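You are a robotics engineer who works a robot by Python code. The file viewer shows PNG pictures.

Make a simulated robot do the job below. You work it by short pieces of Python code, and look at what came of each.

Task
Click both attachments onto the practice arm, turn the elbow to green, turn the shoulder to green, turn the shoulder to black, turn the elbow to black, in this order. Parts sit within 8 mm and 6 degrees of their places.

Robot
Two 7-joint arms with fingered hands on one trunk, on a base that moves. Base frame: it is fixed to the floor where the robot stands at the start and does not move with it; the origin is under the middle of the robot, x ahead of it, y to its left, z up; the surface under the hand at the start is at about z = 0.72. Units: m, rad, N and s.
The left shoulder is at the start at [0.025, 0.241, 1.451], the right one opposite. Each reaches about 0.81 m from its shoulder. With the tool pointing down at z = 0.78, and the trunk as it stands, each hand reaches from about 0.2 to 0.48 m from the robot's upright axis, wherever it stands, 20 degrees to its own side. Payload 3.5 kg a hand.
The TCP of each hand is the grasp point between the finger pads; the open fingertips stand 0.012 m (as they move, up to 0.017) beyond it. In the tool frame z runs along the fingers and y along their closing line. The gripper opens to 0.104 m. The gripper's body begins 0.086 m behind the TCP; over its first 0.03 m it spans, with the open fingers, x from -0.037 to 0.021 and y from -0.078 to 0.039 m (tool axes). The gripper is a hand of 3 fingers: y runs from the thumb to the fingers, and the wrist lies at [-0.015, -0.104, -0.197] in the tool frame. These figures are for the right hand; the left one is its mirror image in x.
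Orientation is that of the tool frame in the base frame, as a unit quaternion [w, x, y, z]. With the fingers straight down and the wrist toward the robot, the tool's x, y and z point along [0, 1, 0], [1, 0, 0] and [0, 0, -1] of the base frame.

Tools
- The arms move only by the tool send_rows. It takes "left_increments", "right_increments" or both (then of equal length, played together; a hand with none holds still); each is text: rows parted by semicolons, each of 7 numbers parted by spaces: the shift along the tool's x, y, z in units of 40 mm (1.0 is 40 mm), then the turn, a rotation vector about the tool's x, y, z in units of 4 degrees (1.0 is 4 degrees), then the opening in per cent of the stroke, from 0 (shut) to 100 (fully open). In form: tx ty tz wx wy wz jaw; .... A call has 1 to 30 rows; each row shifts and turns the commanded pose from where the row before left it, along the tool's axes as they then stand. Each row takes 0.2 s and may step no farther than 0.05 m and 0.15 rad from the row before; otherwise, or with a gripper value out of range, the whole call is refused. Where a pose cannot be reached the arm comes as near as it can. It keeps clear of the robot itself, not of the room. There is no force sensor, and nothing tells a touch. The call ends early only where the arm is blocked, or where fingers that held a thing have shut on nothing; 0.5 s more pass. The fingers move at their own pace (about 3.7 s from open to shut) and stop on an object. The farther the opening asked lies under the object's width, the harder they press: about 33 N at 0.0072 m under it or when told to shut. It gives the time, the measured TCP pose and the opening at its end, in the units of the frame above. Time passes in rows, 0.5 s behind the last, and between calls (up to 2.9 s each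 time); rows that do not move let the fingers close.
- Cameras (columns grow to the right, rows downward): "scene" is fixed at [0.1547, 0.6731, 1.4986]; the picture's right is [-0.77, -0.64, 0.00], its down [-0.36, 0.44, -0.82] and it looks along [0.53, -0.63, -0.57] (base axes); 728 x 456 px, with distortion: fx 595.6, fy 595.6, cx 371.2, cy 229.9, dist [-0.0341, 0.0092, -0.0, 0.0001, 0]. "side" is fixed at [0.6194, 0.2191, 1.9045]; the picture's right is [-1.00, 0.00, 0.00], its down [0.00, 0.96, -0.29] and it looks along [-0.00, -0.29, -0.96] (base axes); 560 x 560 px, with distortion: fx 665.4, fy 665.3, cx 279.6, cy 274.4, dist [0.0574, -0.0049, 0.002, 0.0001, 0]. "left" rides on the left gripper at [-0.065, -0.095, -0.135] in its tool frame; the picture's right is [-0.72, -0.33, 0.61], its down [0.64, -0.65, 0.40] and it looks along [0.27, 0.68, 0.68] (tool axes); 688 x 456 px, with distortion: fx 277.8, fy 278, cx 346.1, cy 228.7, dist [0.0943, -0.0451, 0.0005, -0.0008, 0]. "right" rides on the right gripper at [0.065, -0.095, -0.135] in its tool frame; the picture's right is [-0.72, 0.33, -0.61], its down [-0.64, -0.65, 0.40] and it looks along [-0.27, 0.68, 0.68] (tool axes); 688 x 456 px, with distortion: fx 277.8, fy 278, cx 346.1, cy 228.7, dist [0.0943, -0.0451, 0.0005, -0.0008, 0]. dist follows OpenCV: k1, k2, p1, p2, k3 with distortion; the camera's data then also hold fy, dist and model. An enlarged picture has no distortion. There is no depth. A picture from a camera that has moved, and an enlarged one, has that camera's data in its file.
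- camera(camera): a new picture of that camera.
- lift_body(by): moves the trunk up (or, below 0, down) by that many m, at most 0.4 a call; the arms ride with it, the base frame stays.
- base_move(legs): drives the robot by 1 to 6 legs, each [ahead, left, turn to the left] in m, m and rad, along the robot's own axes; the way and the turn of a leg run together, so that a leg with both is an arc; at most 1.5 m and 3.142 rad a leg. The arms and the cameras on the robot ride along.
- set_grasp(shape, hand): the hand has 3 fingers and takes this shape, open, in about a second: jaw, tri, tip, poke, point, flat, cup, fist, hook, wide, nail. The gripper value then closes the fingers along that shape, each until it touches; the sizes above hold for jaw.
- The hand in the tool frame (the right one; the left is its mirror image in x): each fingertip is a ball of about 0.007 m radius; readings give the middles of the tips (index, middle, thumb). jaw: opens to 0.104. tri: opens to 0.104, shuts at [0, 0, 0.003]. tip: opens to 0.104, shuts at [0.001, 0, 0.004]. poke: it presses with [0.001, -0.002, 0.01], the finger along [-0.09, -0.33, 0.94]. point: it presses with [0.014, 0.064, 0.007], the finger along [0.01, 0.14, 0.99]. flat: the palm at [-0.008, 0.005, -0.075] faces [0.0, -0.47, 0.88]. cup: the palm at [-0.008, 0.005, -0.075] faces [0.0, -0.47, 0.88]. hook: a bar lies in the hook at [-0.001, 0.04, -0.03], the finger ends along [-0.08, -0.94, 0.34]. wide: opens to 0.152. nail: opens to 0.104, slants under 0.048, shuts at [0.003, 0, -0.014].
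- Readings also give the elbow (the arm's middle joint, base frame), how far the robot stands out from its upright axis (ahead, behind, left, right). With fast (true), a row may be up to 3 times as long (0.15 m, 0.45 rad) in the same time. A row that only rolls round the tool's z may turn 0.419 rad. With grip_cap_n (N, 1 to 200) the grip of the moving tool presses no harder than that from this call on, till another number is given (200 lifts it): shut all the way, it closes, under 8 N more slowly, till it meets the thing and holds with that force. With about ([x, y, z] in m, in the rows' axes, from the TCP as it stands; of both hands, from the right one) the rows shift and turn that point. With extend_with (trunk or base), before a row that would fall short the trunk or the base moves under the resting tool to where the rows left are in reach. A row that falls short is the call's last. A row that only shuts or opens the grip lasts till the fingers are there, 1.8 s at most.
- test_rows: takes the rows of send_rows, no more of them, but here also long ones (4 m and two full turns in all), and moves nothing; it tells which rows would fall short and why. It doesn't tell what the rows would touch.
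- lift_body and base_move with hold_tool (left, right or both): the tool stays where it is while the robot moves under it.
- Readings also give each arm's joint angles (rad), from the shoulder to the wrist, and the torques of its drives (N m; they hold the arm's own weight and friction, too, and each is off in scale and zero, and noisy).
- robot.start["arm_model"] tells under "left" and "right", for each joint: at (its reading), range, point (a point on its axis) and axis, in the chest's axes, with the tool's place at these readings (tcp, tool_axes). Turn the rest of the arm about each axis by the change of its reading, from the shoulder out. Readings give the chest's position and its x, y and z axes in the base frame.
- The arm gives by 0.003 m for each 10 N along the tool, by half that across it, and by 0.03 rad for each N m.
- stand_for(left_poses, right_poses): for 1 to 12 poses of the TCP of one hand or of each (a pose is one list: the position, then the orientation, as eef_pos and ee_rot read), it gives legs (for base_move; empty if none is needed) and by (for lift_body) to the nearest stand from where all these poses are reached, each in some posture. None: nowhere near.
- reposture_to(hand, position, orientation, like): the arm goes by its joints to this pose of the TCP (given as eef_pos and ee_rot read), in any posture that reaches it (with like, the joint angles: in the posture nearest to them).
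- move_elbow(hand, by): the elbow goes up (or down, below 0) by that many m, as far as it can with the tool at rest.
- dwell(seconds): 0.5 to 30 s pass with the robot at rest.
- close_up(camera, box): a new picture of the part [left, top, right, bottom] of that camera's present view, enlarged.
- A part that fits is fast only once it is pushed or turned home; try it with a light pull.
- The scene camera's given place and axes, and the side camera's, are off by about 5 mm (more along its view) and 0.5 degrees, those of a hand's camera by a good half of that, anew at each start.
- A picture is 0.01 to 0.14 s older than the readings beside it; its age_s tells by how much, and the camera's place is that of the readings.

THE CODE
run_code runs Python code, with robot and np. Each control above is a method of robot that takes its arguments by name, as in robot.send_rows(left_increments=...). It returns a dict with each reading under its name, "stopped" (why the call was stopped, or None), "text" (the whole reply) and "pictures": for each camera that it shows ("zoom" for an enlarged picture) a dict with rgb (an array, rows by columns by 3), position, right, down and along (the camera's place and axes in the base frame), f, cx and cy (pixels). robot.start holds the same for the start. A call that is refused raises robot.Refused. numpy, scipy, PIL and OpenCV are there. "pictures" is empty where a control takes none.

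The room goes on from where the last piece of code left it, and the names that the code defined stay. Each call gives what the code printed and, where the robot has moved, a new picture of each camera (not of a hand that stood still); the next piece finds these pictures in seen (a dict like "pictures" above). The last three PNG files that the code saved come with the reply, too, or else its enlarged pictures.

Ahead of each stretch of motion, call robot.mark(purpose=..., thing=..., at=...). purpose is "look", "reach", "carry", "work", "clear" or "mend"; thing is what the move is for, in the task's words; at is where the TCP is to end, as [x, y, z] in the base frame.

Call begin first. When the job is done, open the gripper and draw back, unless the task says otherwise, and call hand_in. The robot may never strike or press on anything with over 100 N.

Request:
begin()

```text
The code runs in /workdir/runs/start0.
time_s: 0.0
left_eef_pos: [0.3721, 0.1712, 1.1922]
left_ee_rot: [0.0, 0.707, 0.707, 0.0]
left_grip_width: 0.1037
left_shape: jaw
left_fingertips: [[-0.0059, 0.0576, 0.0027], [0.0105, 0.0591, 0.0043], [-0.0002, -0.0596, 0.0022]]
left_joint angles: [0.269, 0.178, -0.328, 2.431, 0.037, -2.005, 0.386]
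left_joint torques: [5.32, 0.73, 1.3, 4.23, -0.25, 0.45, 0.05]
left_elbow: [0.1246, 0.2852, 1.1683]
right_eef_pos: [0.493, -0.2794, 1.1727]
right_ee_rot: [0.001, 0.707, 0.708, 0.0]
right_grip_width: 0.1036
right_shape: jaw
right_fingertips: [[0.0058, 0.0577, 0.0032], [-0.0114, 0.0588, 0.0039], [-0.0006, -0.0591, 0.0021]]
right_joint angles: [0.529, 0.672, -0.387, 1.934, 0.552, -1.517, 0.522]
right_joint torques: [10.14, 4.67, 4.48, 3.33, -0.2, 0.49, -0.04]
right_elbow: [0.1705, -0.4192, 1.2527]
trunk travel left (down, up): [-0.545, 0.209]
robot x, y, heading: [-0.0001, -0.0014, 0.007]
stands out: [0.569, 0.24, 0.346, 0.496]
chest position: [0.0049, -0.0013, 1.4516]
chest axes: [[0.9999, 0.0, -0.0127], [0.0, 1.0, 0.0], [0.0127, 0.0, 0.9999]]
at 0 s; pictures: scene, right, left, side
```

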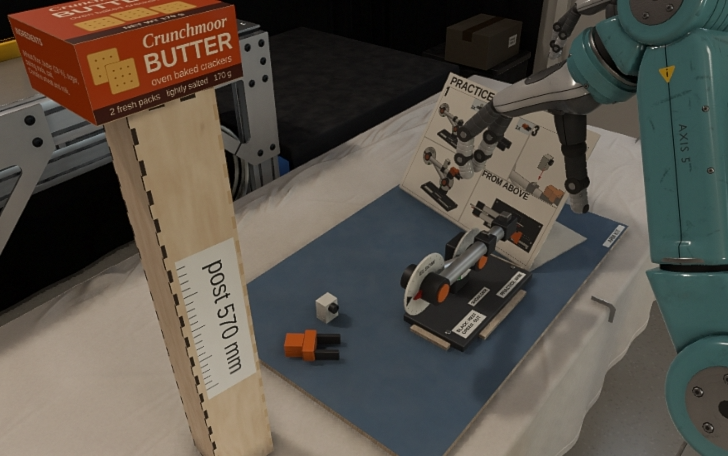

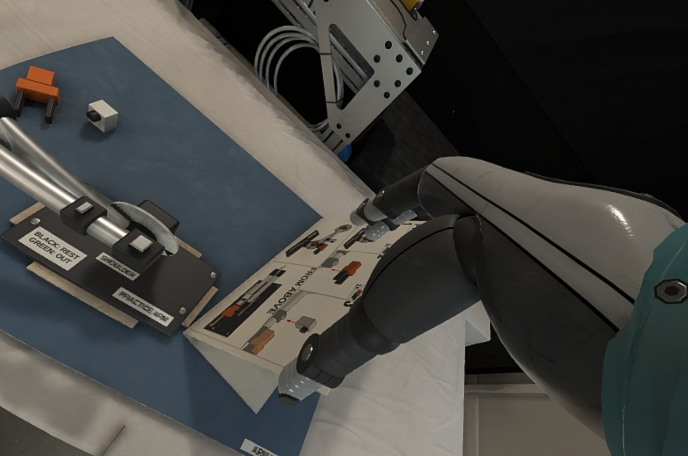

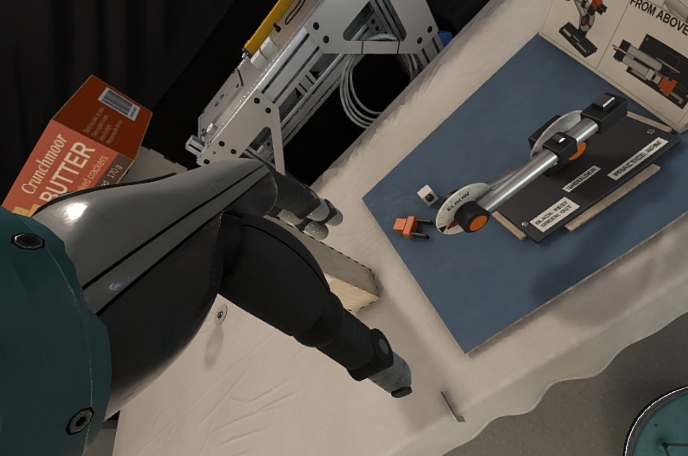

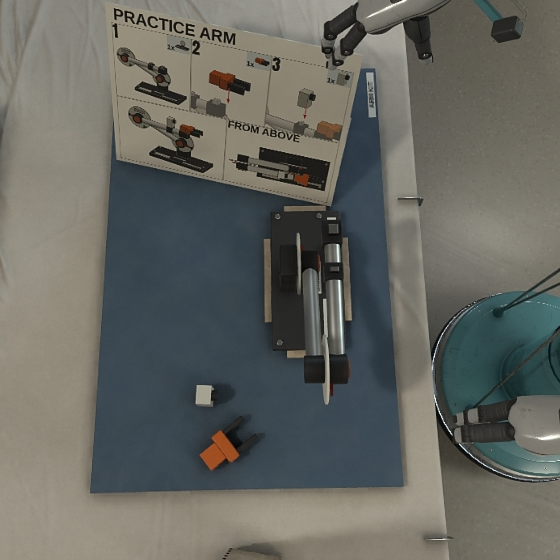

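```python
from PIL import Image
print(robot.start.keys())
print(robot.start['arm_model'])
def zoom(cam, box, name=None):
    r = robot.close_up(camera=cam, box=box)
    p = r['pictures']['zoom']
    if name: Image.fromarray(p['rgb']).save(name)
    return p
z1 = zoom('side',[100,0,370,215],'a.png')
z2 = zoom('side',[240,190,400,420],'b.png')
z3 = zoom('side',[175,365,285,485],'c.png')
print(z1['rgb'].shape, {k:v for k,v in z1.items() if k!='rgb'})
```

```text
dict_keys(['stopped', 'text', 'time_s', 'left_eef_pos', 'left_ee_rot', 'left_grip_width', 'left_shape', 'left_fingertips', 'left_joint angles', 'left_joint torques', 'left_elbow', 'right_eef_pos', 'right_ee_rot', 'right_grip_width', 'right_shape', 'right_fingertips', 'right_joint angles', 'right_joint torques', 'right_elbow', 'trunk travel left (down, up)', 'robot x, y, heading', 'stands out', 'chest position', 'chest axes', 'pictures', 'arm_model'])
{'left': {'at': [0.26948, 0.1782, -0.32847, 2.43037, 0.03613, -2.00591, 0.38607], 'range': [[-1.15192, 2.96706], [-0.40143, 2.56563], [-2.56563, 2.56563], [0.03491, 2.51327], [-2.86234, 2.86234], [-2.00713, 2.00713], [-3.00197, 3.00197]], 'point': [[0.02, 0.1735, 0.0], [0.02, 0.2405, 0.0], [0.0437, 0.2566, -0.0858], [0.1257, 0.2848, -0.2804], [0.187, 0.2508, -0.2185], [0.2641, 0.1862, -0.0581], [0.2977, 0.1862, -0.1016]], 'axis': [[0.0, -1.0, 0.0], [0.9639, 0.0, 0.2663], [-0.2621, -0.1772, 0.9486], [-0.2663, -0.9316, -0.2476], [-0.4069, 0.3415, -0.8472], [-0.2976, -0.9265, -0.2305], [-0.6116, -0.0003, 0.7911]], 'slides': [False, False, False, False, False, False, False], 'tcp': [0.371, 0.1712, -0.254], 'tool_axes': [[-0.0003, 1.0, 0.0002], [0.9999, 0.0003, 0.0124], [0.0124, 0.0002, -0.9999]]}, 'right': {'at': [0.52883, 0.67213, -0.38799, 1.93435, 0.55083, -1.51634, 0.5215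], 'range': [[-1.15192, 2.96706], [-0.40143, 2.56563], [-2.56563, 2.56563], [0.03491, 2.51327], [-2.86234, 2.86234], [-2.00713, 2.00713], [-3.00197, 3.00197]], 'point': [[0.02, -0.1735, 0.0], [0.02, -0.2405, 0.0], [0.0557, -0.2969, -0.0611], [0.1654, -0.4198, -0.1962], [0.2493, -0.3891, -0.1683], [0.3852, -0.2949, -0.0762], [0.4189, -0.2949, -0.1197]], 'axis': [[0.0, -1.0, 0.0], [-0.8634, 0.0, -0.5045], [0.3947, -0.6227, -0.6756], [0.0358, -0.7243, 0.6885], [0.7177, 0.4981, 0.4866], [0.3945, -0.8667, 0.3053], [0.612, 0.0, -0.7909]], 'slides': [False, False, False, False, False, False, False], 'tcp': [0.4922, -0.2798, -0.2721], 'tool_axes': [[-0.0006, 1.0, -0.0005], [0.9999, 0.0006, 0.0128], [0.0128, -0.0005, -0.9999]]}}
(560, 560, 3) {'position': array([0.6194, 0.2191, 1.9045]), 'right': array([-1.    ,  0.0032,  0.    ]), 'down': array([ 0.0031,  0.9572, -0.2893]), 'along': array([-9.000e-04, -2.893e-01, -9.572e-01]), 'f': 1384.5, 'cx': 372.1, 'cy': 589.2, 'age_s': 0.029}
at 0 s; pictures: a.png, b.png, c.png
```

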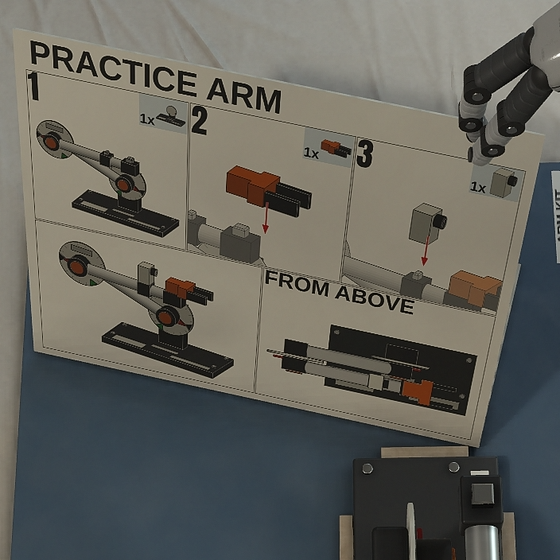

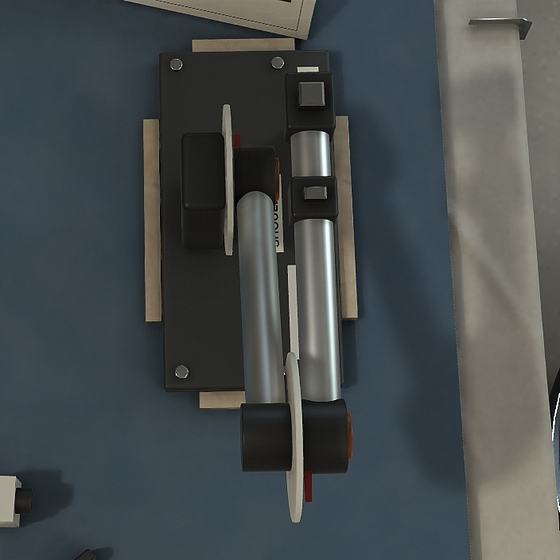

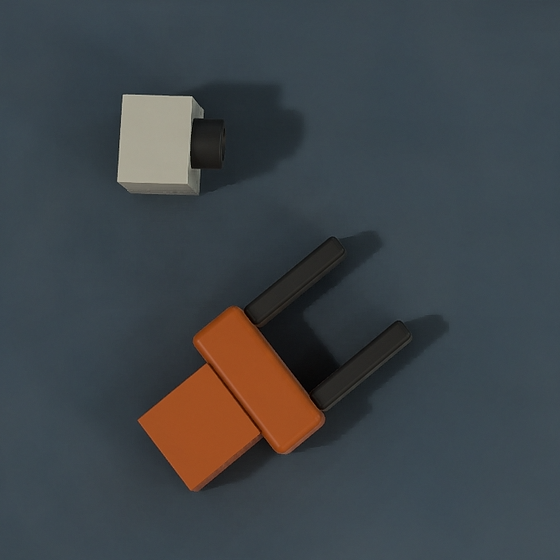

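```python
z = zoom('side',[185,40,275,130],'a.png')
z = zoom('side',[262,55,352,145],'b.png')
z = zoom('side',[115,90,225,190],'c.png')
```

```text
at 0 s; pictures: a.png, b.png, c.png
```

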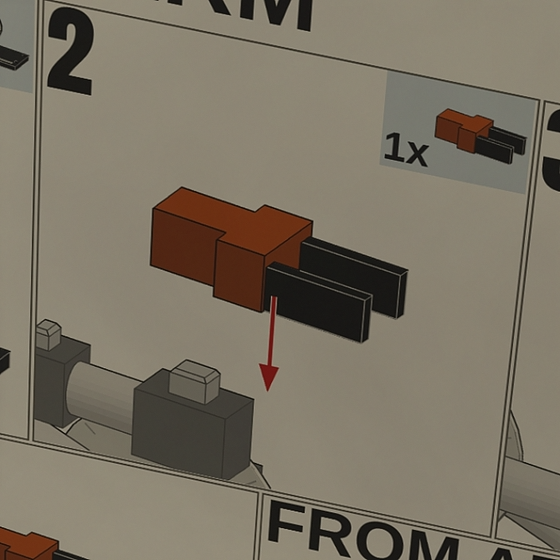

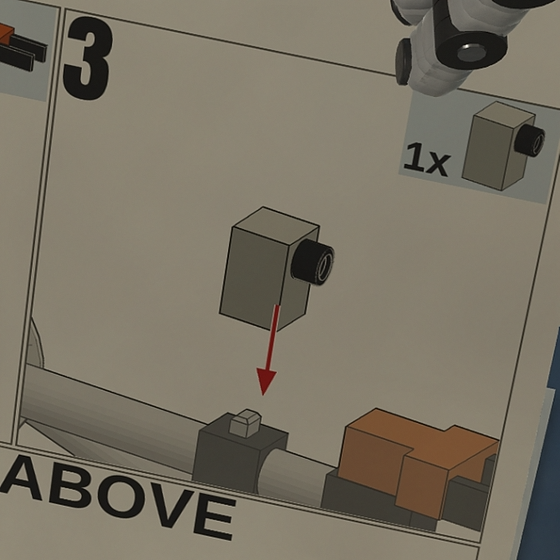

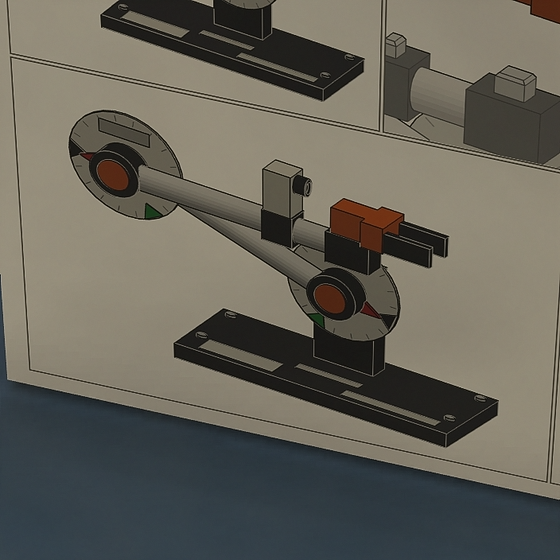

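```python
z = zoom('side',[225,110,335,210],'a.png')
z = zoom('scene',[385,195,545,365],'b.png')
z = zoom('scene',[270,280,370,375],'c.png')
```

```text
at 0 s; pictures: a.png, b.png, c.png
```

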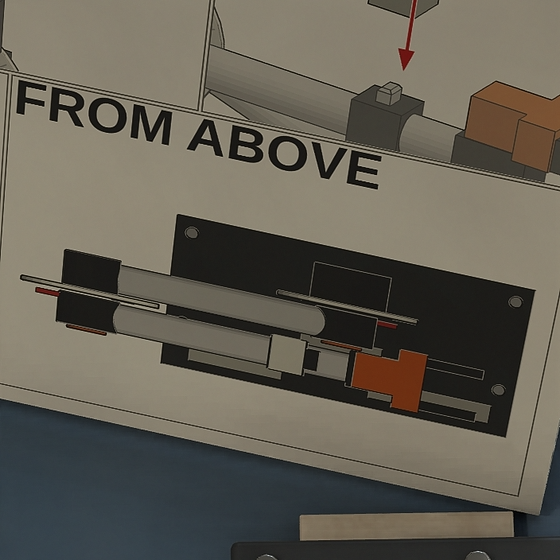

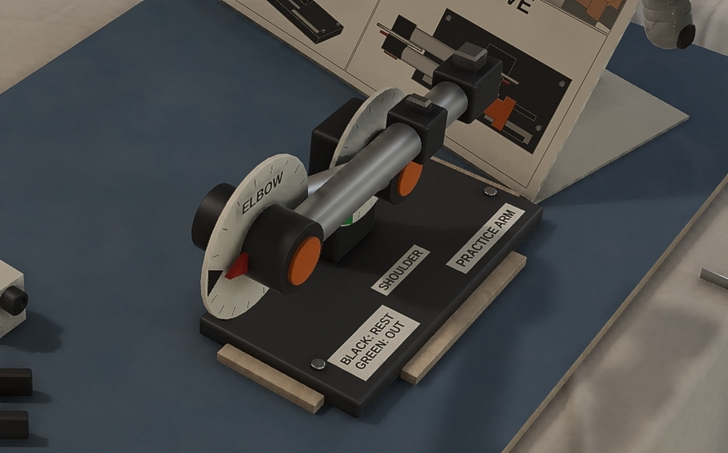

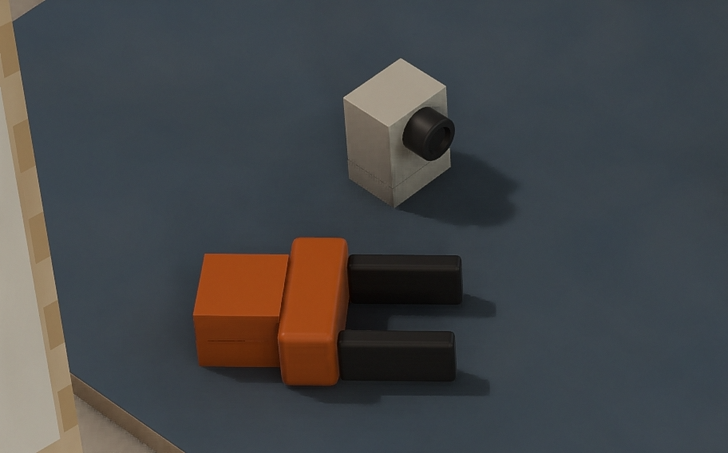

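```python
z = zoom('left',[420,70,660,260],'a.png')
z = zoom('right',[0,150,240,340],'b.png')
z = zoom('right',[0,55,130,150],'c.png')
```

```text
at 0 s; pictures: a.png, b.png, c.png
```

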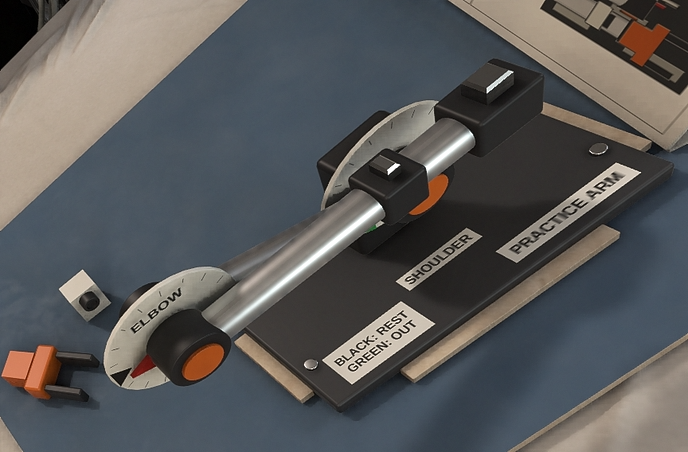

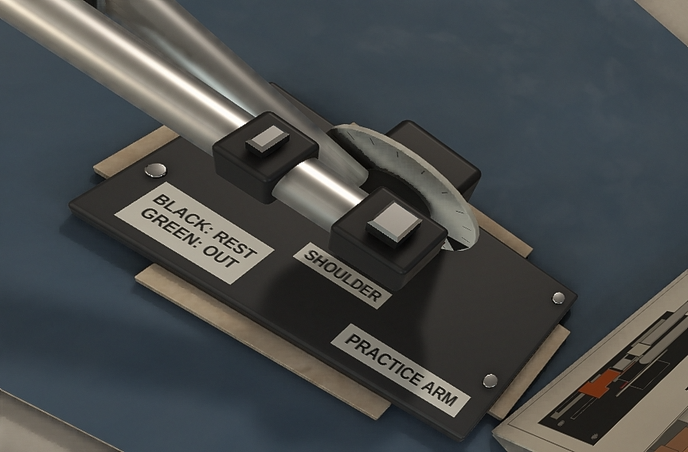

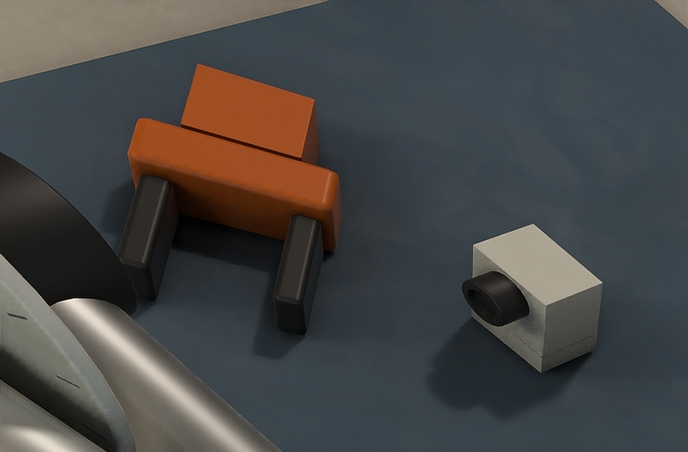

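```python
import cv2
from scipy.spatial.transform import Rotation as Rot
Z={}
def zz(key,cam,box,fn=None,scale=1.5):
    p=zoom(cam,box); p=dict(p); p['cam']=cam; Z[key]=p
    if fn:
        Image.fromarray(p['rgb']).save(fn)
    return p
def ray(p,uv):
    d=np.array(p['along'])+ (uv[0]-p['cx'])/p['f']*np.array(p['right'])+(uv[1]-p['cy'])/p['f']*np.array(p['down'])
    return np.array(p['position']), d/np.linalg.norm(d)
def proj(p,X):
    X=np.atleast_2d(X)-np.array(p['position'])
    z=X@np.array(p['along'])
    return np.stack([p['cx']+p['f']*(X@np.array(p['right']))/z, p['cy']+p['f']*(X@np.array(p['down']))/z],1)
def tri(obs):
    A=np.zeros((3,3));b=np.zeros(3)
    for k,uv in obs:
        o,d=ray(Z[k],uv); M=np.eye(3)-np.outer(d,d); A+=M;b+=M@o
    X=np.linalg.solve(A,b)
    res=[]
    for k,uv in obs:
        o,d=ray(Z[k],uv); res.append(np.linalg.norm(np.cross(X-o,d)))
    return X,np.array(res)
zz('s_stud','side',[305,205,365,290],'a.png')
zz('l_stud','left',[535,80,635,165],'b.png')
zz('r_stud','right',[55,185,175,275],'c.png')
for k in Z: print(k,{a:b for a,b in Z[k].items() if a!='rgb'})
```

```text
s_stud {'position': array([0.6194, 0.2191, 1.9045]), 'right': array([-1.    ,  0.0032,  0.    ]), 'down': array([ 0.0031,  0.9572, -0.2893]), 'along': array([-9.000e-04, -2.893e-01, -9.572e-01]), 'f': 4381.4, 'cx': -84.6, 'cy': 457.1, 'age_s': 0.029, 'cam': 'side'}
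l_stud {'position': array([0.278 , 0.107 , 1.3267]), 'right': array([-0.3264, -0.72  , -0.6125]), 'down': array([-0.6537,  0.64  , -0.4039]), 'along': array([ 0.6828,  0.2685, -0.6795]), 'f': 1537.3, 'cx': -923.5, 'cy': 789.4, 'age_s': 0.041, 'cam': 'left'}
r_stud {'position': array([ 0.3979, -0.2151,  1.3068]), 'right': array([ 0.326 , -0.7188,  0.614 ]), 'down': array([-0.6533, -0.6408, -0.4032]), 'along': array([ 0.6833, -0.2697, -0.6785]), 'f': 1439.9, 'cx': 1491.6, 'cy': 219.8, 'age_s': 0.022, 'cam': 'right'}
at 0 s; pictures: a.png, b.png, c.png
```

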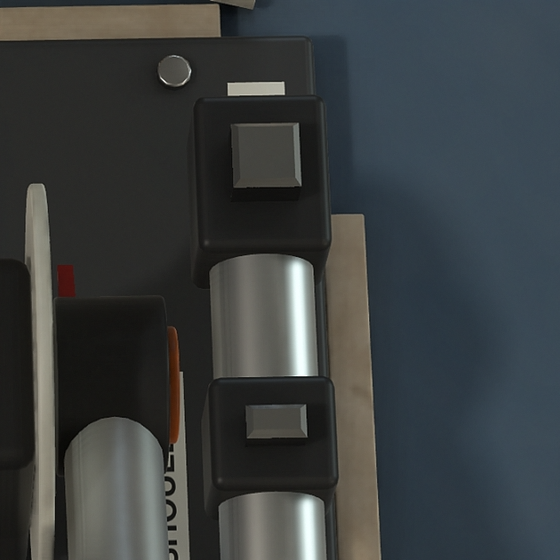

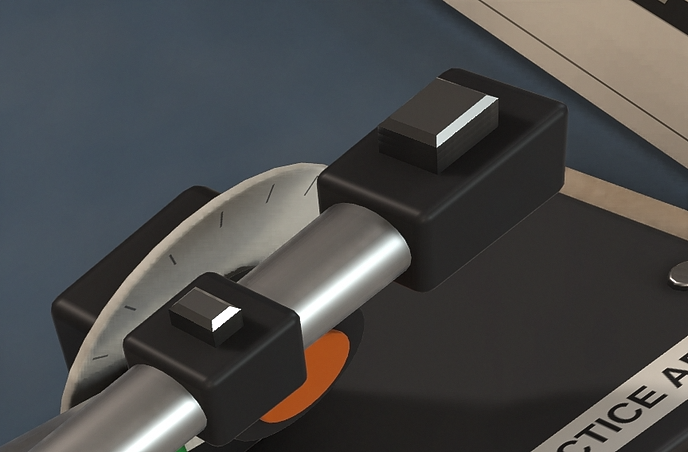

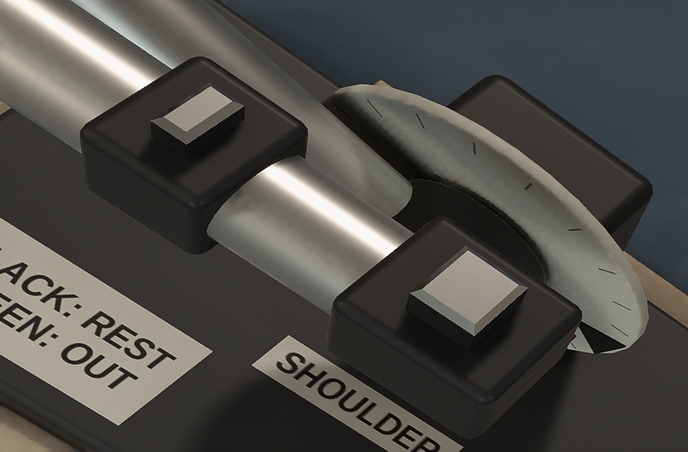

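```python
zz('c_stud','scene',[455,195,525,250],'a.png')
zz('c_part','scene',[270,280,370,375],'b.png')
zz('s_part','side',[180,372,280,478],'c.png')
zz('r_part','right',[5,58,125,140])
zz('l_part','left',[380,175,460,248])
Image.fromarray(Z['r_part']['rgb']).save('d.png')
Image.fromarray(Z['l_part']['rgb']).save('e.png')
```

```text
at 0 s; pictures: c.png, d.png, e.png
```

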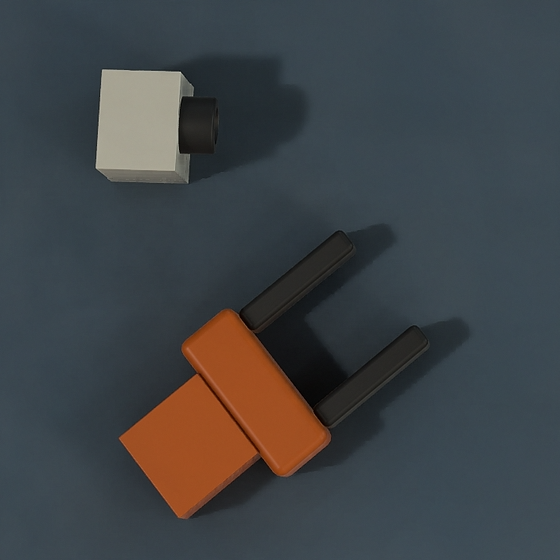

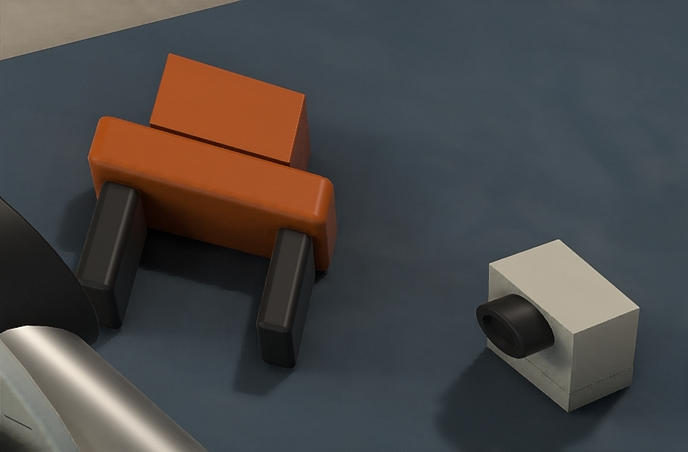

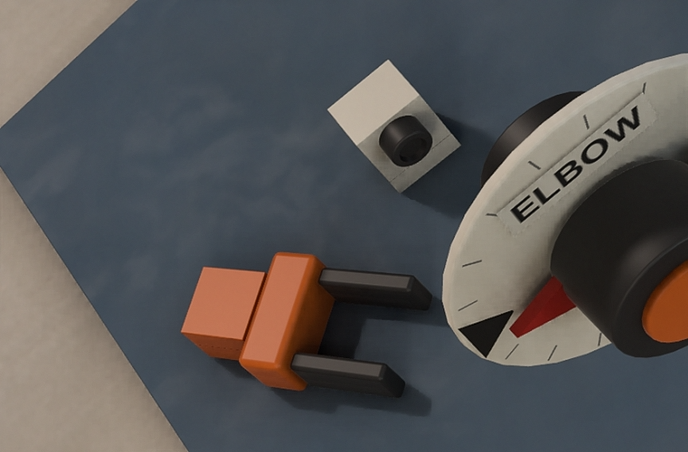

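View /workdir/runs/start0/a.png

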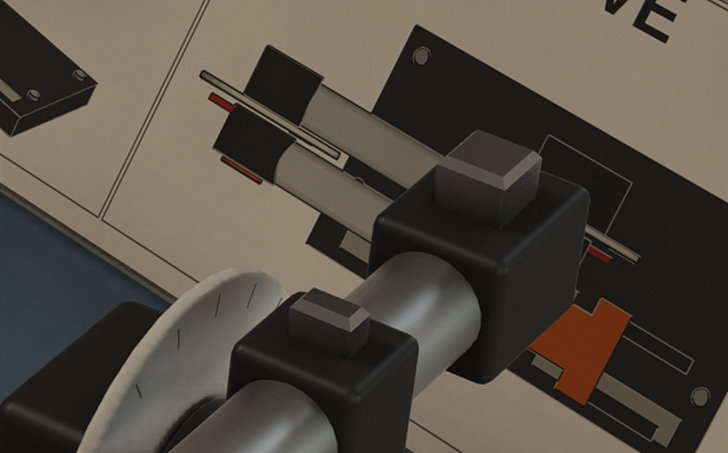

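```python
obs={
'S_pm':[('s_stud',(231,123)),('r_stud',(528,288))],
'S_mm':[('s_stud',(300,123)),('l_stud',(498,98)),('r_stud',(474,337)),('c_stud',(541,158))],
'S_mp':[('s_stud',(302,187)),('l_stud',(437,147)),('r_stud',(409,293)),('c_stud',(503,191))],
'S_pp':[('s_stud',(232,187)),('l_stud',(378,126)),('c_stud',(435,170))],
's_pm':[('s_stud',(246,405)),('r_stud',(244,106))],
's_mm':[('s_stud',(307,404)),('l_stud',(241,309)),('r_stud',(186,144)),('c_stud',(370,314))],
's_mp':[('s_stud',(308,437)),('l_stud',(213,331)),('r_stud',(151,121)),('c_stud',(350,332))],
's_pp':[('s_stud',(246,438)),('l_stud',(170,310)),('c_stud',(290,311))],
'Ct_pm':[('s_part',(102,69)),('c_part',(401,59)),('r_part',(639,308)),('l_part',(388,60))],
'Ct_mm':[('s_part',(181,71)),('c_part',(446,86)),('r_part',(574,334)),('l_part',(419,95))],
'Ct_mp':[('s_part',(176,170)),('c_part',(389,126)),('r_part',(489,263)),('l_part',(357,145))],
'Ct_pp':[('s_part',(96,168)),('c_part',(344,98)),('r_part',(559,239)),('l_part',(328,110))],
'Cb_mp':[('s_part',(188,184)),('c_part',(394,207)),('l_part',(400,192))],
'Cb_mm':[('c_part',(451,167)),('r_part',(568,412)),('l_part',(460,145))],
'Cb_pp':[('s_part',(109,182)),('c_part',(349,178))],
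'B1':[('s_part',(119,438)),('c_part',(204,254)),('r_part',(304,95)),('l_part',(203,267))],
'B2':[('s_part',(178,516)),('c_part',(194,316)),('r_part',(169,53)),('l_part',(181,331))],
'F1':[('s_part',(198,374)),('c_part',(289,255)),('r_part',(289,163)),('l_part',(265,272))],
'F2':[('s_part',(258,452)),('c_part',(281,316)),('r_part',(150,124)),('l_part',(243,340))],
'B2b':[('s_part',(187,519)),('c_part',(198,365))],
}
np.set_printoptions(precision=4,suppress=True,linewidth=160)
for k,o in obs.items():
    X,r=tri(o); print(k,X,(r*1000).round(1))
zz('s_elb','side',[290,325,370,415],'a.png')
zz('c_elb','scene',[392,245,472,325],'b.png')
zz('l_elb','left',[425,170,515,245],'c.png')
```

```text
S_pm [ 0.5433 -0.1551  0.937 ] [0.6 0.6]
S_mm [ 0.5279 -0.1538  0.9302] [4.1 5.5 1.3 2.9]
S_mp [ 0.5279 -0.1378  0.9301] [4.  5.1 1.4 2.8]
S_pp [ 0.5438 -0.1382  0.9284] [4.1 5.4 2.4]
s_pm [ 0.5415 -0.087   0.9327] [0. 0.]
s_mm [ 0.5281 -0.085   0.9271] [4.  4.7 1.8 2.6]
s_mp [ 0.5281 -0.0772  0.9269] [3.8 4.7 1.7 2.6]
s_pp [ 0.5415 -0.0771  0.9257] [3.9 4.7 2.1]
Ct_pm [0.7594 0.0757 0.7761] [3.9 2.1 3.2 3.5]
Ct_mm [0.7346 0.0765 0.7765] [3.9 2.  3.3 3.5]
Ct_mp [0.7355 0.1071 0.7766] [3.7 2.1 3.4 3. ]
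Ct_pp [0.7604 0.1063 0.7761] [3.7 2.1 3.6 3.3]
Cb_mp [0.7349 0.107  0.7338] [3.4 1.1 2.8]
Cb_mm [0.7356 0.0777 0.7337] [3.  3.2 2. ]
Cb_pp [0.7618 0.1032 0.7289] [1.1 1.1]
B1 [0.753  0.1877 0.7596] [3.9 2.2 3.5 2.5]
B2 [0.7338 0.2112 0.7594] [3.9 2.8 3.7 2. ]
F1 [0.7289 0.1682 0.7598] [3.7 2.4 3.6 2.4]
F2 [0.7095 0.1918 0.7597] [3.6 2.5 3.7 2.4]
B2b [0.7341 0.2096 0.7289] [2. 2.]
at 0 s; pictures: a.png, b.png, c.png
```

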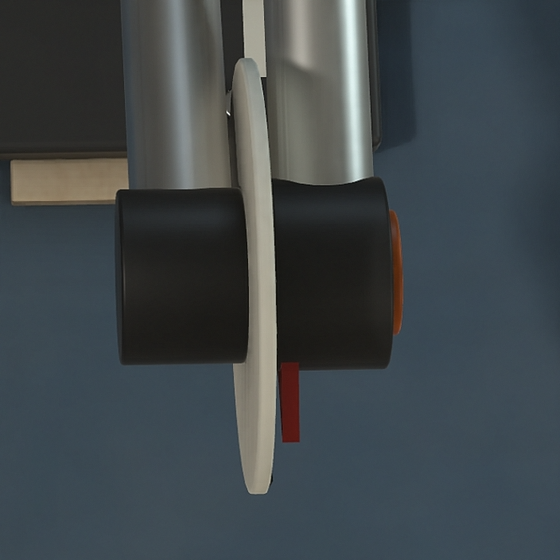

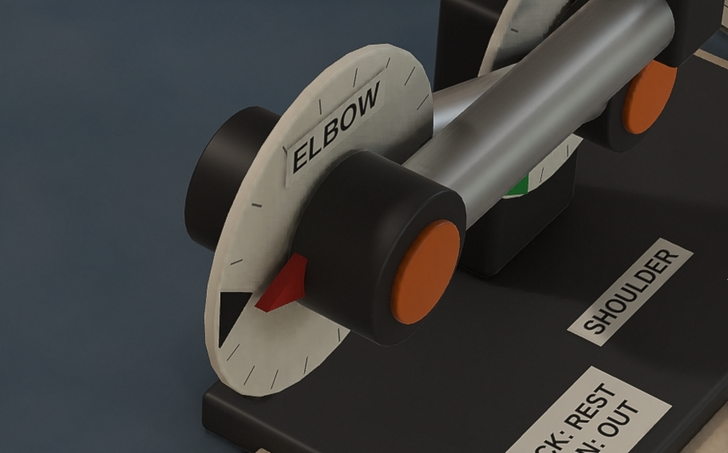

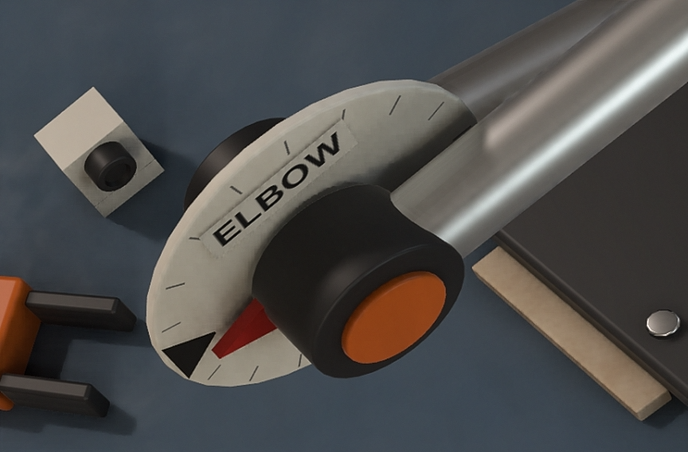

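```python
zz('c_all','scene',[0,0,728,456],'a.png')
zz('l_all','left',[0,0,688,456],'b.png')
zz('s_all','side',[0,0,560,560],'c.png')
zz('r_all','right',[0,0,688,456])
for k in ['c_all','l_all','s_all']: print(k,{a:b for a,b in Z[k].items() if a!='rgb'})
```

```text
c_all {'position': array([0.1547, 0.6731, 1.4986]), 'right': array([-0.7679, -0.6406,  0.    ]), 'down': array([-0.3638,  0.436 , -0.8231]), 'along': array([ 0.5273, -0.632 , -0.5679]), 'f': 582.6, 'cx': 371.0, 'cy': 228.5, 'age_s': 0.055, 'cam': 'scene'}
l_all {'position': array([0.278 , 0.107 , 1.3267]), 'right': array([-0.3264, -0.72  , -0.6125]), 'down': array([-0.6537,  0.64  , -0.4039]), 'along': array([ 0.6828,  0.2685, -0.6795]), 'f': 269.2, 'cx': 345.2, 'cy': 227.8, 'age_s': 0.041, 'cam': 'left'}
s_all {'position': array([0.6194, 0.2191, 1.9045]), 'right': array([-1.    ,  0.0032,  0.    ]), 'down': array([ 0.0031,  0.9572, -0.2893]), 'along': array([-0.0009, -0.2893, -0.9572]), 'f': 671.8, 'cx': 279.6, 'cy': 275.0, 'age_s': 0.029, 'cam': 'side'}
at 0 s; pictures: a.png, b.png, c.png
```

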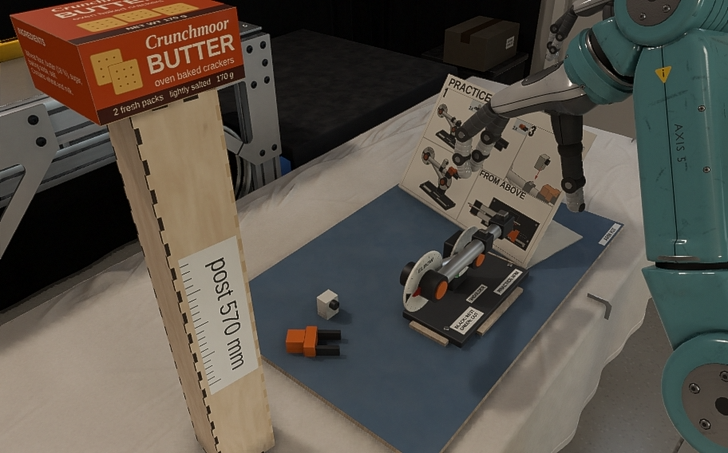

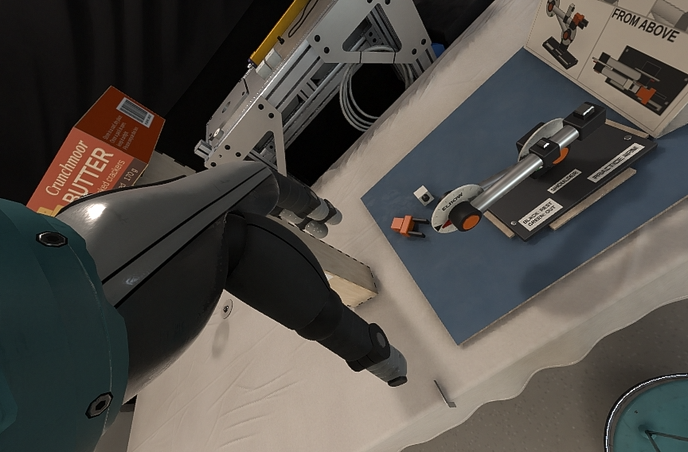

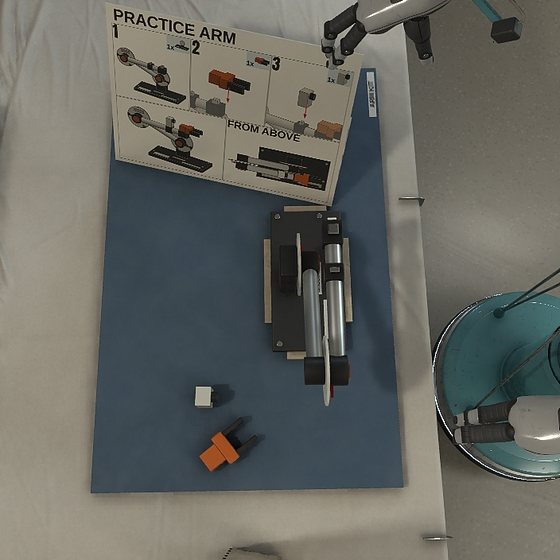

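```python
zz('card1','side',[120,98,210,188],'a.png')
zz('card0','side',[108,35,198,125],'b.png')
zz('c_sh','scene',[435,220,505,285],'c.png')
im=Image.fromarray(Z['card1']['rgb']).crop((20,20,520,480)).resize((1250,1150),Image.LANCZOS); im.save('a.png')
```

```text
at 0 s; pictures: b.png, c.png, a.png
```

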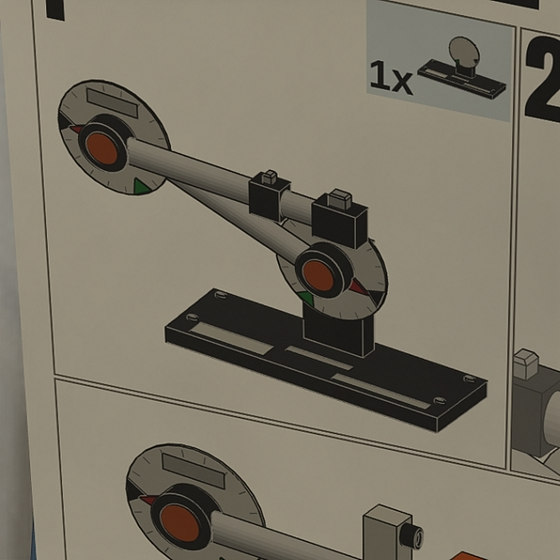

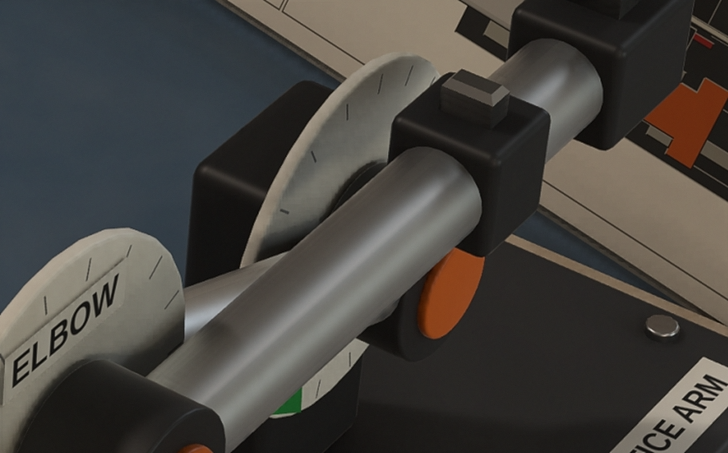

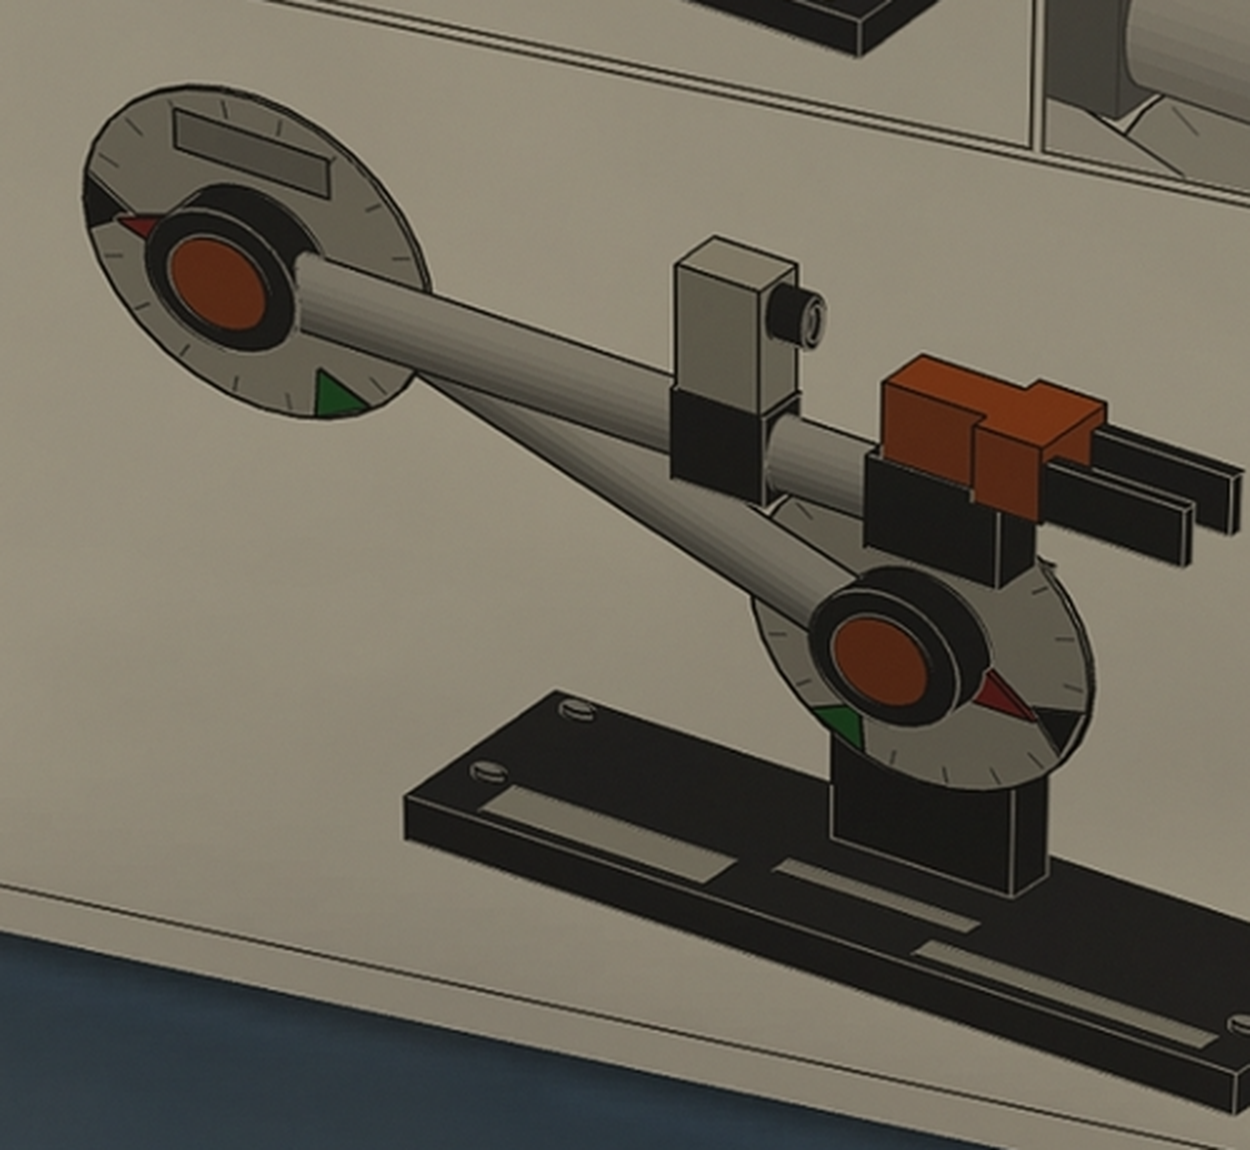

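```python
zz('c_pl','scene',[398,250,540,355],'a.png')
zz('l_pl','left',[490,105,680,250],'b.png')
zz('r_pl','right',[0,190,225,338],'c.png')
zz('s_pl','side',[235,195,405,365])
Image.fromarray(Z['s_pl']['rgb']).save('/workdir/runs/start0/s_pl.jpg',quality=97)
```

```text
at 0 s; pictures: a.png, b.png, c.png
```

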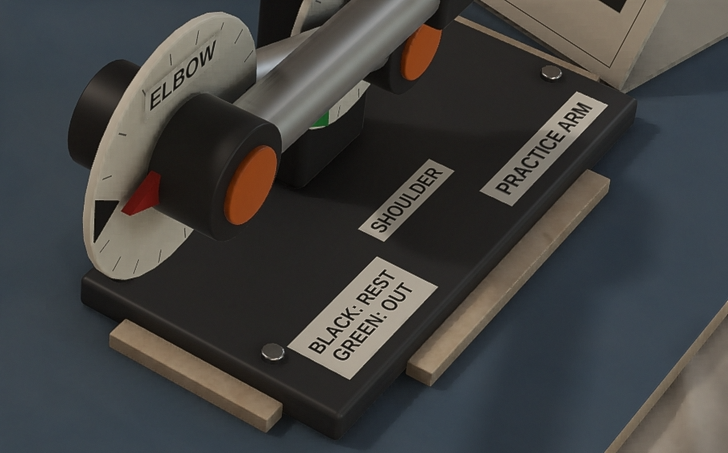

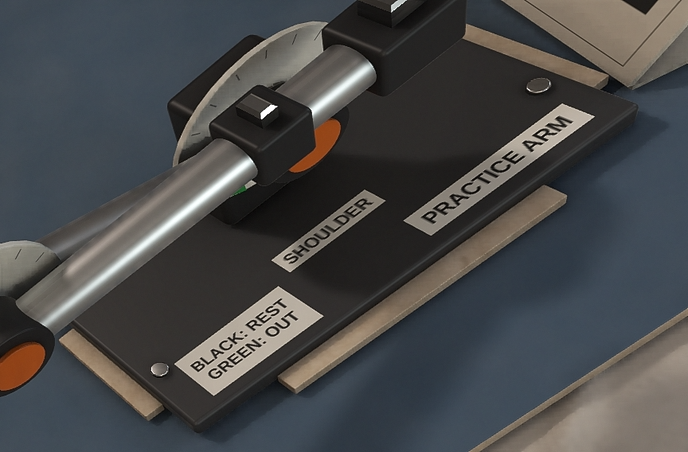

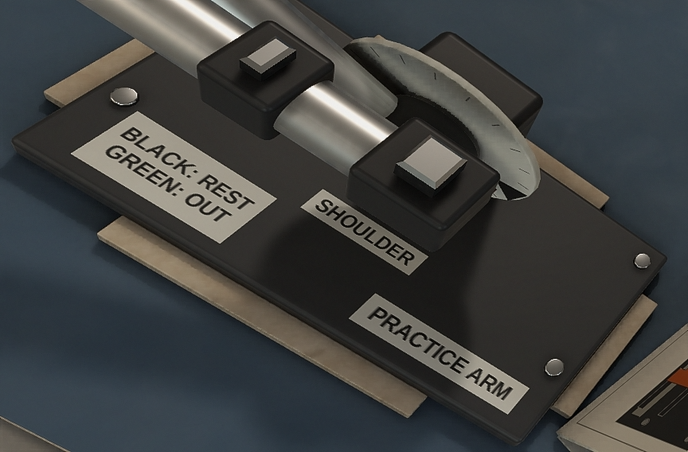

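View /workdir/runs/start0/s_pl.jpg

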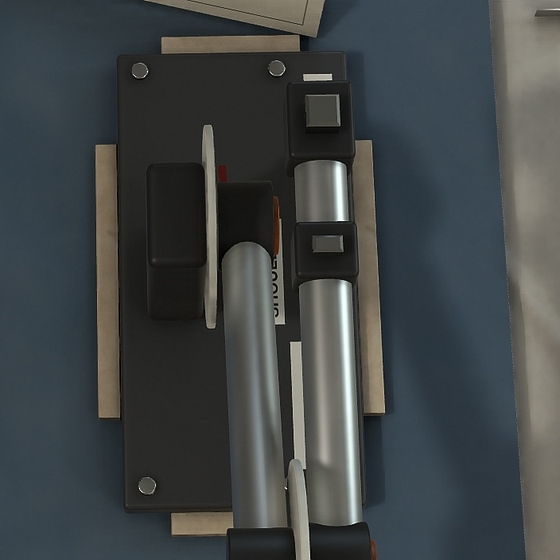

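```python
from scipy.optimize import least_squares
obs.update({
'scr_mm':[('c_pl',(552,72)),('l_pl',(539,85)),('r_pl',(554,367)),('s_pl',(276,68))],
'scr_mp':[('c_pl',(273,351)),('l_pl',(159,369)),('r_pl',(124,95))],
'scr_pm':[('r_pl',(642,260)),('s_pl',(139.5,70))],
'LB_pp':[('c_pl',(287,346)),('l_pl',(174,364)),('r_pl',(137,111))],
'LB_mp':[('c_pl',(348,380)),('l_pl',(213,396)),('r_pl',(70,154))],
'LB_mm':[('c_pl',(438,287)),('l_pl',(323,316)),('r_pl',(220,243))],
'LB_pm':[('c_pl',(378,257)),('l_pl',(279,286)),('r_pl',(277,198)),('s_pl',(290,342))],
'LP_pm':[('c_pl',(577,92)),('l_pl',(563,104)),('r_pl',(529,388)),('s_pl',(303,74))],
'LP_mm':[('c_pl',(608,105)),('l_pl',(594,117)),('r_pl',(508,414)),('s_pl',(331,74))],
'LP_mp':[('c_pl',(512,206)),('l_pl',(429,236)),('r_pl',(349,318))],
'LP_pp':[('c_pl',(479,191)),('l_pl',(403,221)),('r_pl',(376,293))],
'LS_mp':[('c_pl',(384,241)),('l_pl',(290,273)),('r_pl',(301,209)),('s_pl',(285,325))],
'cl_mp':[('c_pl',(432,374)),('l_pl',(296,390)),('r_pl',(97,234)),('s_pl',(385,412))],
'cl_mm':[('c_pl',(610,179)),('l_pl',(567,197)),('r_pl',(409,417)),('s_pl',(372,140))],
'mat_pp':[('s_all',(90,492)),('l_all',(360,197))],
'mat_mp':[('s_all',(403,487)),('l_all',(457,343))],
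})
cams=['scene','side','left','right']
def corr(p,dx):
    # dx: 3 shift (camera axes), 3 rot (camera axes)
    R=np.stack([p['right'],p['down'],p['along']],1)
    q=dict(p); q['position']=np.array(p['position'])+R@dx[:3]
    R2=R@Rot.from_rotvec(dx[3:]).as_matrix()
    q['right'],q['down'],q['along']=R2.T
    return q
CAL={c:np.zeros(6) for c in cams}
SIG={'scene':np.array([.004,.004,.007,.006,.006,.006]),'side':np.array([.004,.004,.007,.006,.006,.006]),'left':np.array([.002,.002,.003,.0035,.0035,.0035]),'right':np.array([.002,.002,.003,.0035,.0035,.0035])}
def BA(obs,verbose=True):
    keys=list(obs)
    x0=np.concatenate([np.zeros(24)]+[tri(obs[k])[0] for k in keys])
    def f(x):
        r=[]
        cal={c:x[6*i:6*i+6] for i,c in enumerate(cams)}
        P={}
        for j,k in enumerate(keys):
            X=x[24+3*j:27+3*j]
            for zk,uv in obs[k]:
                if zk not in P: P[zk]=corr(Z[zk],cal[Z[zk]['cam']])
                r.extend((proj(P[zk],X)[0]-uv)/1.0)
        for c in cams: r.extend(cal[c]/SIG[c])
        return np.array(r)
    s=least_squares(f,x0,loss='soft_l1',f_scale=2,x_scale=1e-3)
    cal={c:s.x[6*i:6*i+6] for i,c in enumerate(cams)}
    pts={k:s.x[24+3*j:27+3*j] for j,k in enumerate(keys)}
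    if verbose:
        for c in cams: print(c,cal[c])
        for k in keys: print(k,pts[k],[float(np.linalg.norm(proj(corr(Z[zk],cal[Z[zk]['cam']]),pts[k])[0]-uv).round(1)) for zk,uv in obs[k]])
    return cal,pts
CAL,PT=BA(obs)
def ZC(k): return corr(Z[k],CAL[Z[k]['cam']])
def tric(o):
    A=np.zeros((3,3));b=np.zeros(3);rs=[ray(ZC(k),uv) for k,uv in o]
    for o_,d in rs:
        M=np.eye(3)-np.outer(d,d); A+=M;b+=M@o_
    X=np.linalg.solve(A,b)
    return X,np.array([np.linalg.norm(np.cross(X-o_,d)) for o_,d in rs])
def onplane(k,uv,ax,val):
    o,d=ray(ZC(k),uv); return o+d*(val-o[ax])/d[ax]
print('elbow cap',tric([('c_elb',(427,272)),('l_elb',(395,318))]))
print('shoulder cap',tric([('c_sh',(453,286)),('l_pl',(313,146))]))
```

```text
scene [ 0.0021 -0.0008  0.0067 -0.0019 -0.0063  0.003 ]
side [-0.004   0.001   0.0003 -0.0041 -0.0007  0.0029]
left [ 0.0007  0.0021 -0.0033  0.0058 -0.0014  0.001 ]
right [ 0.0007 -0.0013  0.0015 -0.0035 -0.0014 -0.0038]
S_pm [ 0.5474 -0.154   0.9253] [0.7, 0.6]
S_mm [ 0.5312 -0.1541  0.9251] [0.7, 0.4, 0.6, 0.5]
S_mp [ 0.5311 -0.138   0.9251] [0.4, 0.8, 0.2, 0.8]
S_pp [ 0.5477 -0.1385  0.9233] [0.5, 1.3, 0.9]
s_pm [ 0.5455 -0.0847  0.9219] [0.5, 0.4]
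s_mm [ 0.5314 -0.0848  0.9222] [0.3, 0.4, 0.5, 0.2]
s_mp [ 0.5314 -0.0769  0.922 ] [0.5, 0.1, 0.3, 0.1]
s_pp [ 0.5456 -0.0771  0.9207] [0.7, 0.2, 0.8]
Ct_pm [0.7644 0.0767 0.7711] [0.7, 0.1, 0.3, 0.4]
Ct_mm [0.7395 0.0774 0.7714] [0.6, 0.5, 0.3, 0.6]
Ct_mp [0.7403 0.1082 0.7717] [0.5, 0.6, 0.4, 0.5]
Ct_pp [0.7654 0.1074 0.7711] [0.1, 0.2, 0.6, 0.9]
Cb_mp [0.7406 0.1084 0.7297] [0.9, 0.3, 1.2]
Cb_mm [0.7395 0.0773 0.7293] [0.5, 0.2, 0.5]
Cb_pp [0.7662 0.1077 0.7292] [0.6, 0.8]
B1 [0.7579 0.1892 0.7548] [0.4, 1.1, 0.6, 0.2]
B2 [0.7385 0.2129 0.7549] [1.4, 0.9, 0.8, 0.7]
F1 [0.7337 0.1697 0.7549] [0.9, 0.2, 0.4, 0.4]
F2 [0.7142 0.1935 0.7548] [0.5, 0.7, 0.3, 0.4]
B2b [0.7385 0.2136 0.7298] [0.6, 0.7]
scr_mm [ 0.5494 -0.2376  0.7487] [0.3, 0.5, 0.7, 0.8]
scr_mp [ 0.5466 -0.0004  0.7486] [0.5, 0.1, 0.5]
scr_pm [ 0.6267 -0.2363  0.7497] [0.5, 0.5]
LB_pp [ 0.5447 -0.0086  0.7463] [0.2, 0.0, 0.2]
LB_mp [ 0.5148 -0.0087  0.7457] [0.7, 0.3, 0.9]
LB_mm [ 0.5156 -0.0792  0.7461] [0.5, 0.2, 0.3]
LB_pm [ 0.5454 -0.079   0.7461] [1.1, 0.6, 1.1, 0.6]
LP_pm [ 0.5343 -0.2348  0.7461] [0.2, 0.6, 0.8, 0.5]
LP_mm [ 0.5186 -0.2348  0.7463] [0.5, 0.4, 0.1, 0.2]
LP_mp [ 0.5175 -0.1443  0.7462] [1.0, 1.2, 0.4]
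LP_pp [ 0.5336 -0.1445  0.7459] [0.1, 0.3, 0.1]
LS_mp [ 0.5482 -0.0891  0.7458] [1.0, 0.6, 1.4, 1.2]
cl_mp [ 0.4943 -0.0415  0.737 ] [0.3, 1.0, 0.5, 0.1]
cl_mm [ 0.4962 -0.1981  0.7375] [0.9, 1.1, 1.0, 0.5]
mat_pp [0.9401 0.2449 0.7331] [0.1, 0.3]
mat_mp [0.4207 0.2391 0.7327] [0.8, 1.0]
elbow cap (array([0.5206, 0.0694, 0.8986]), array([0.0001, 0.0001]))
shoulder cap (array([ 0.5571, -0.1188,  0.8301]), array([0.0002, 0.0002]))
at 0 s; pictures: none, as the robot has not moved
```

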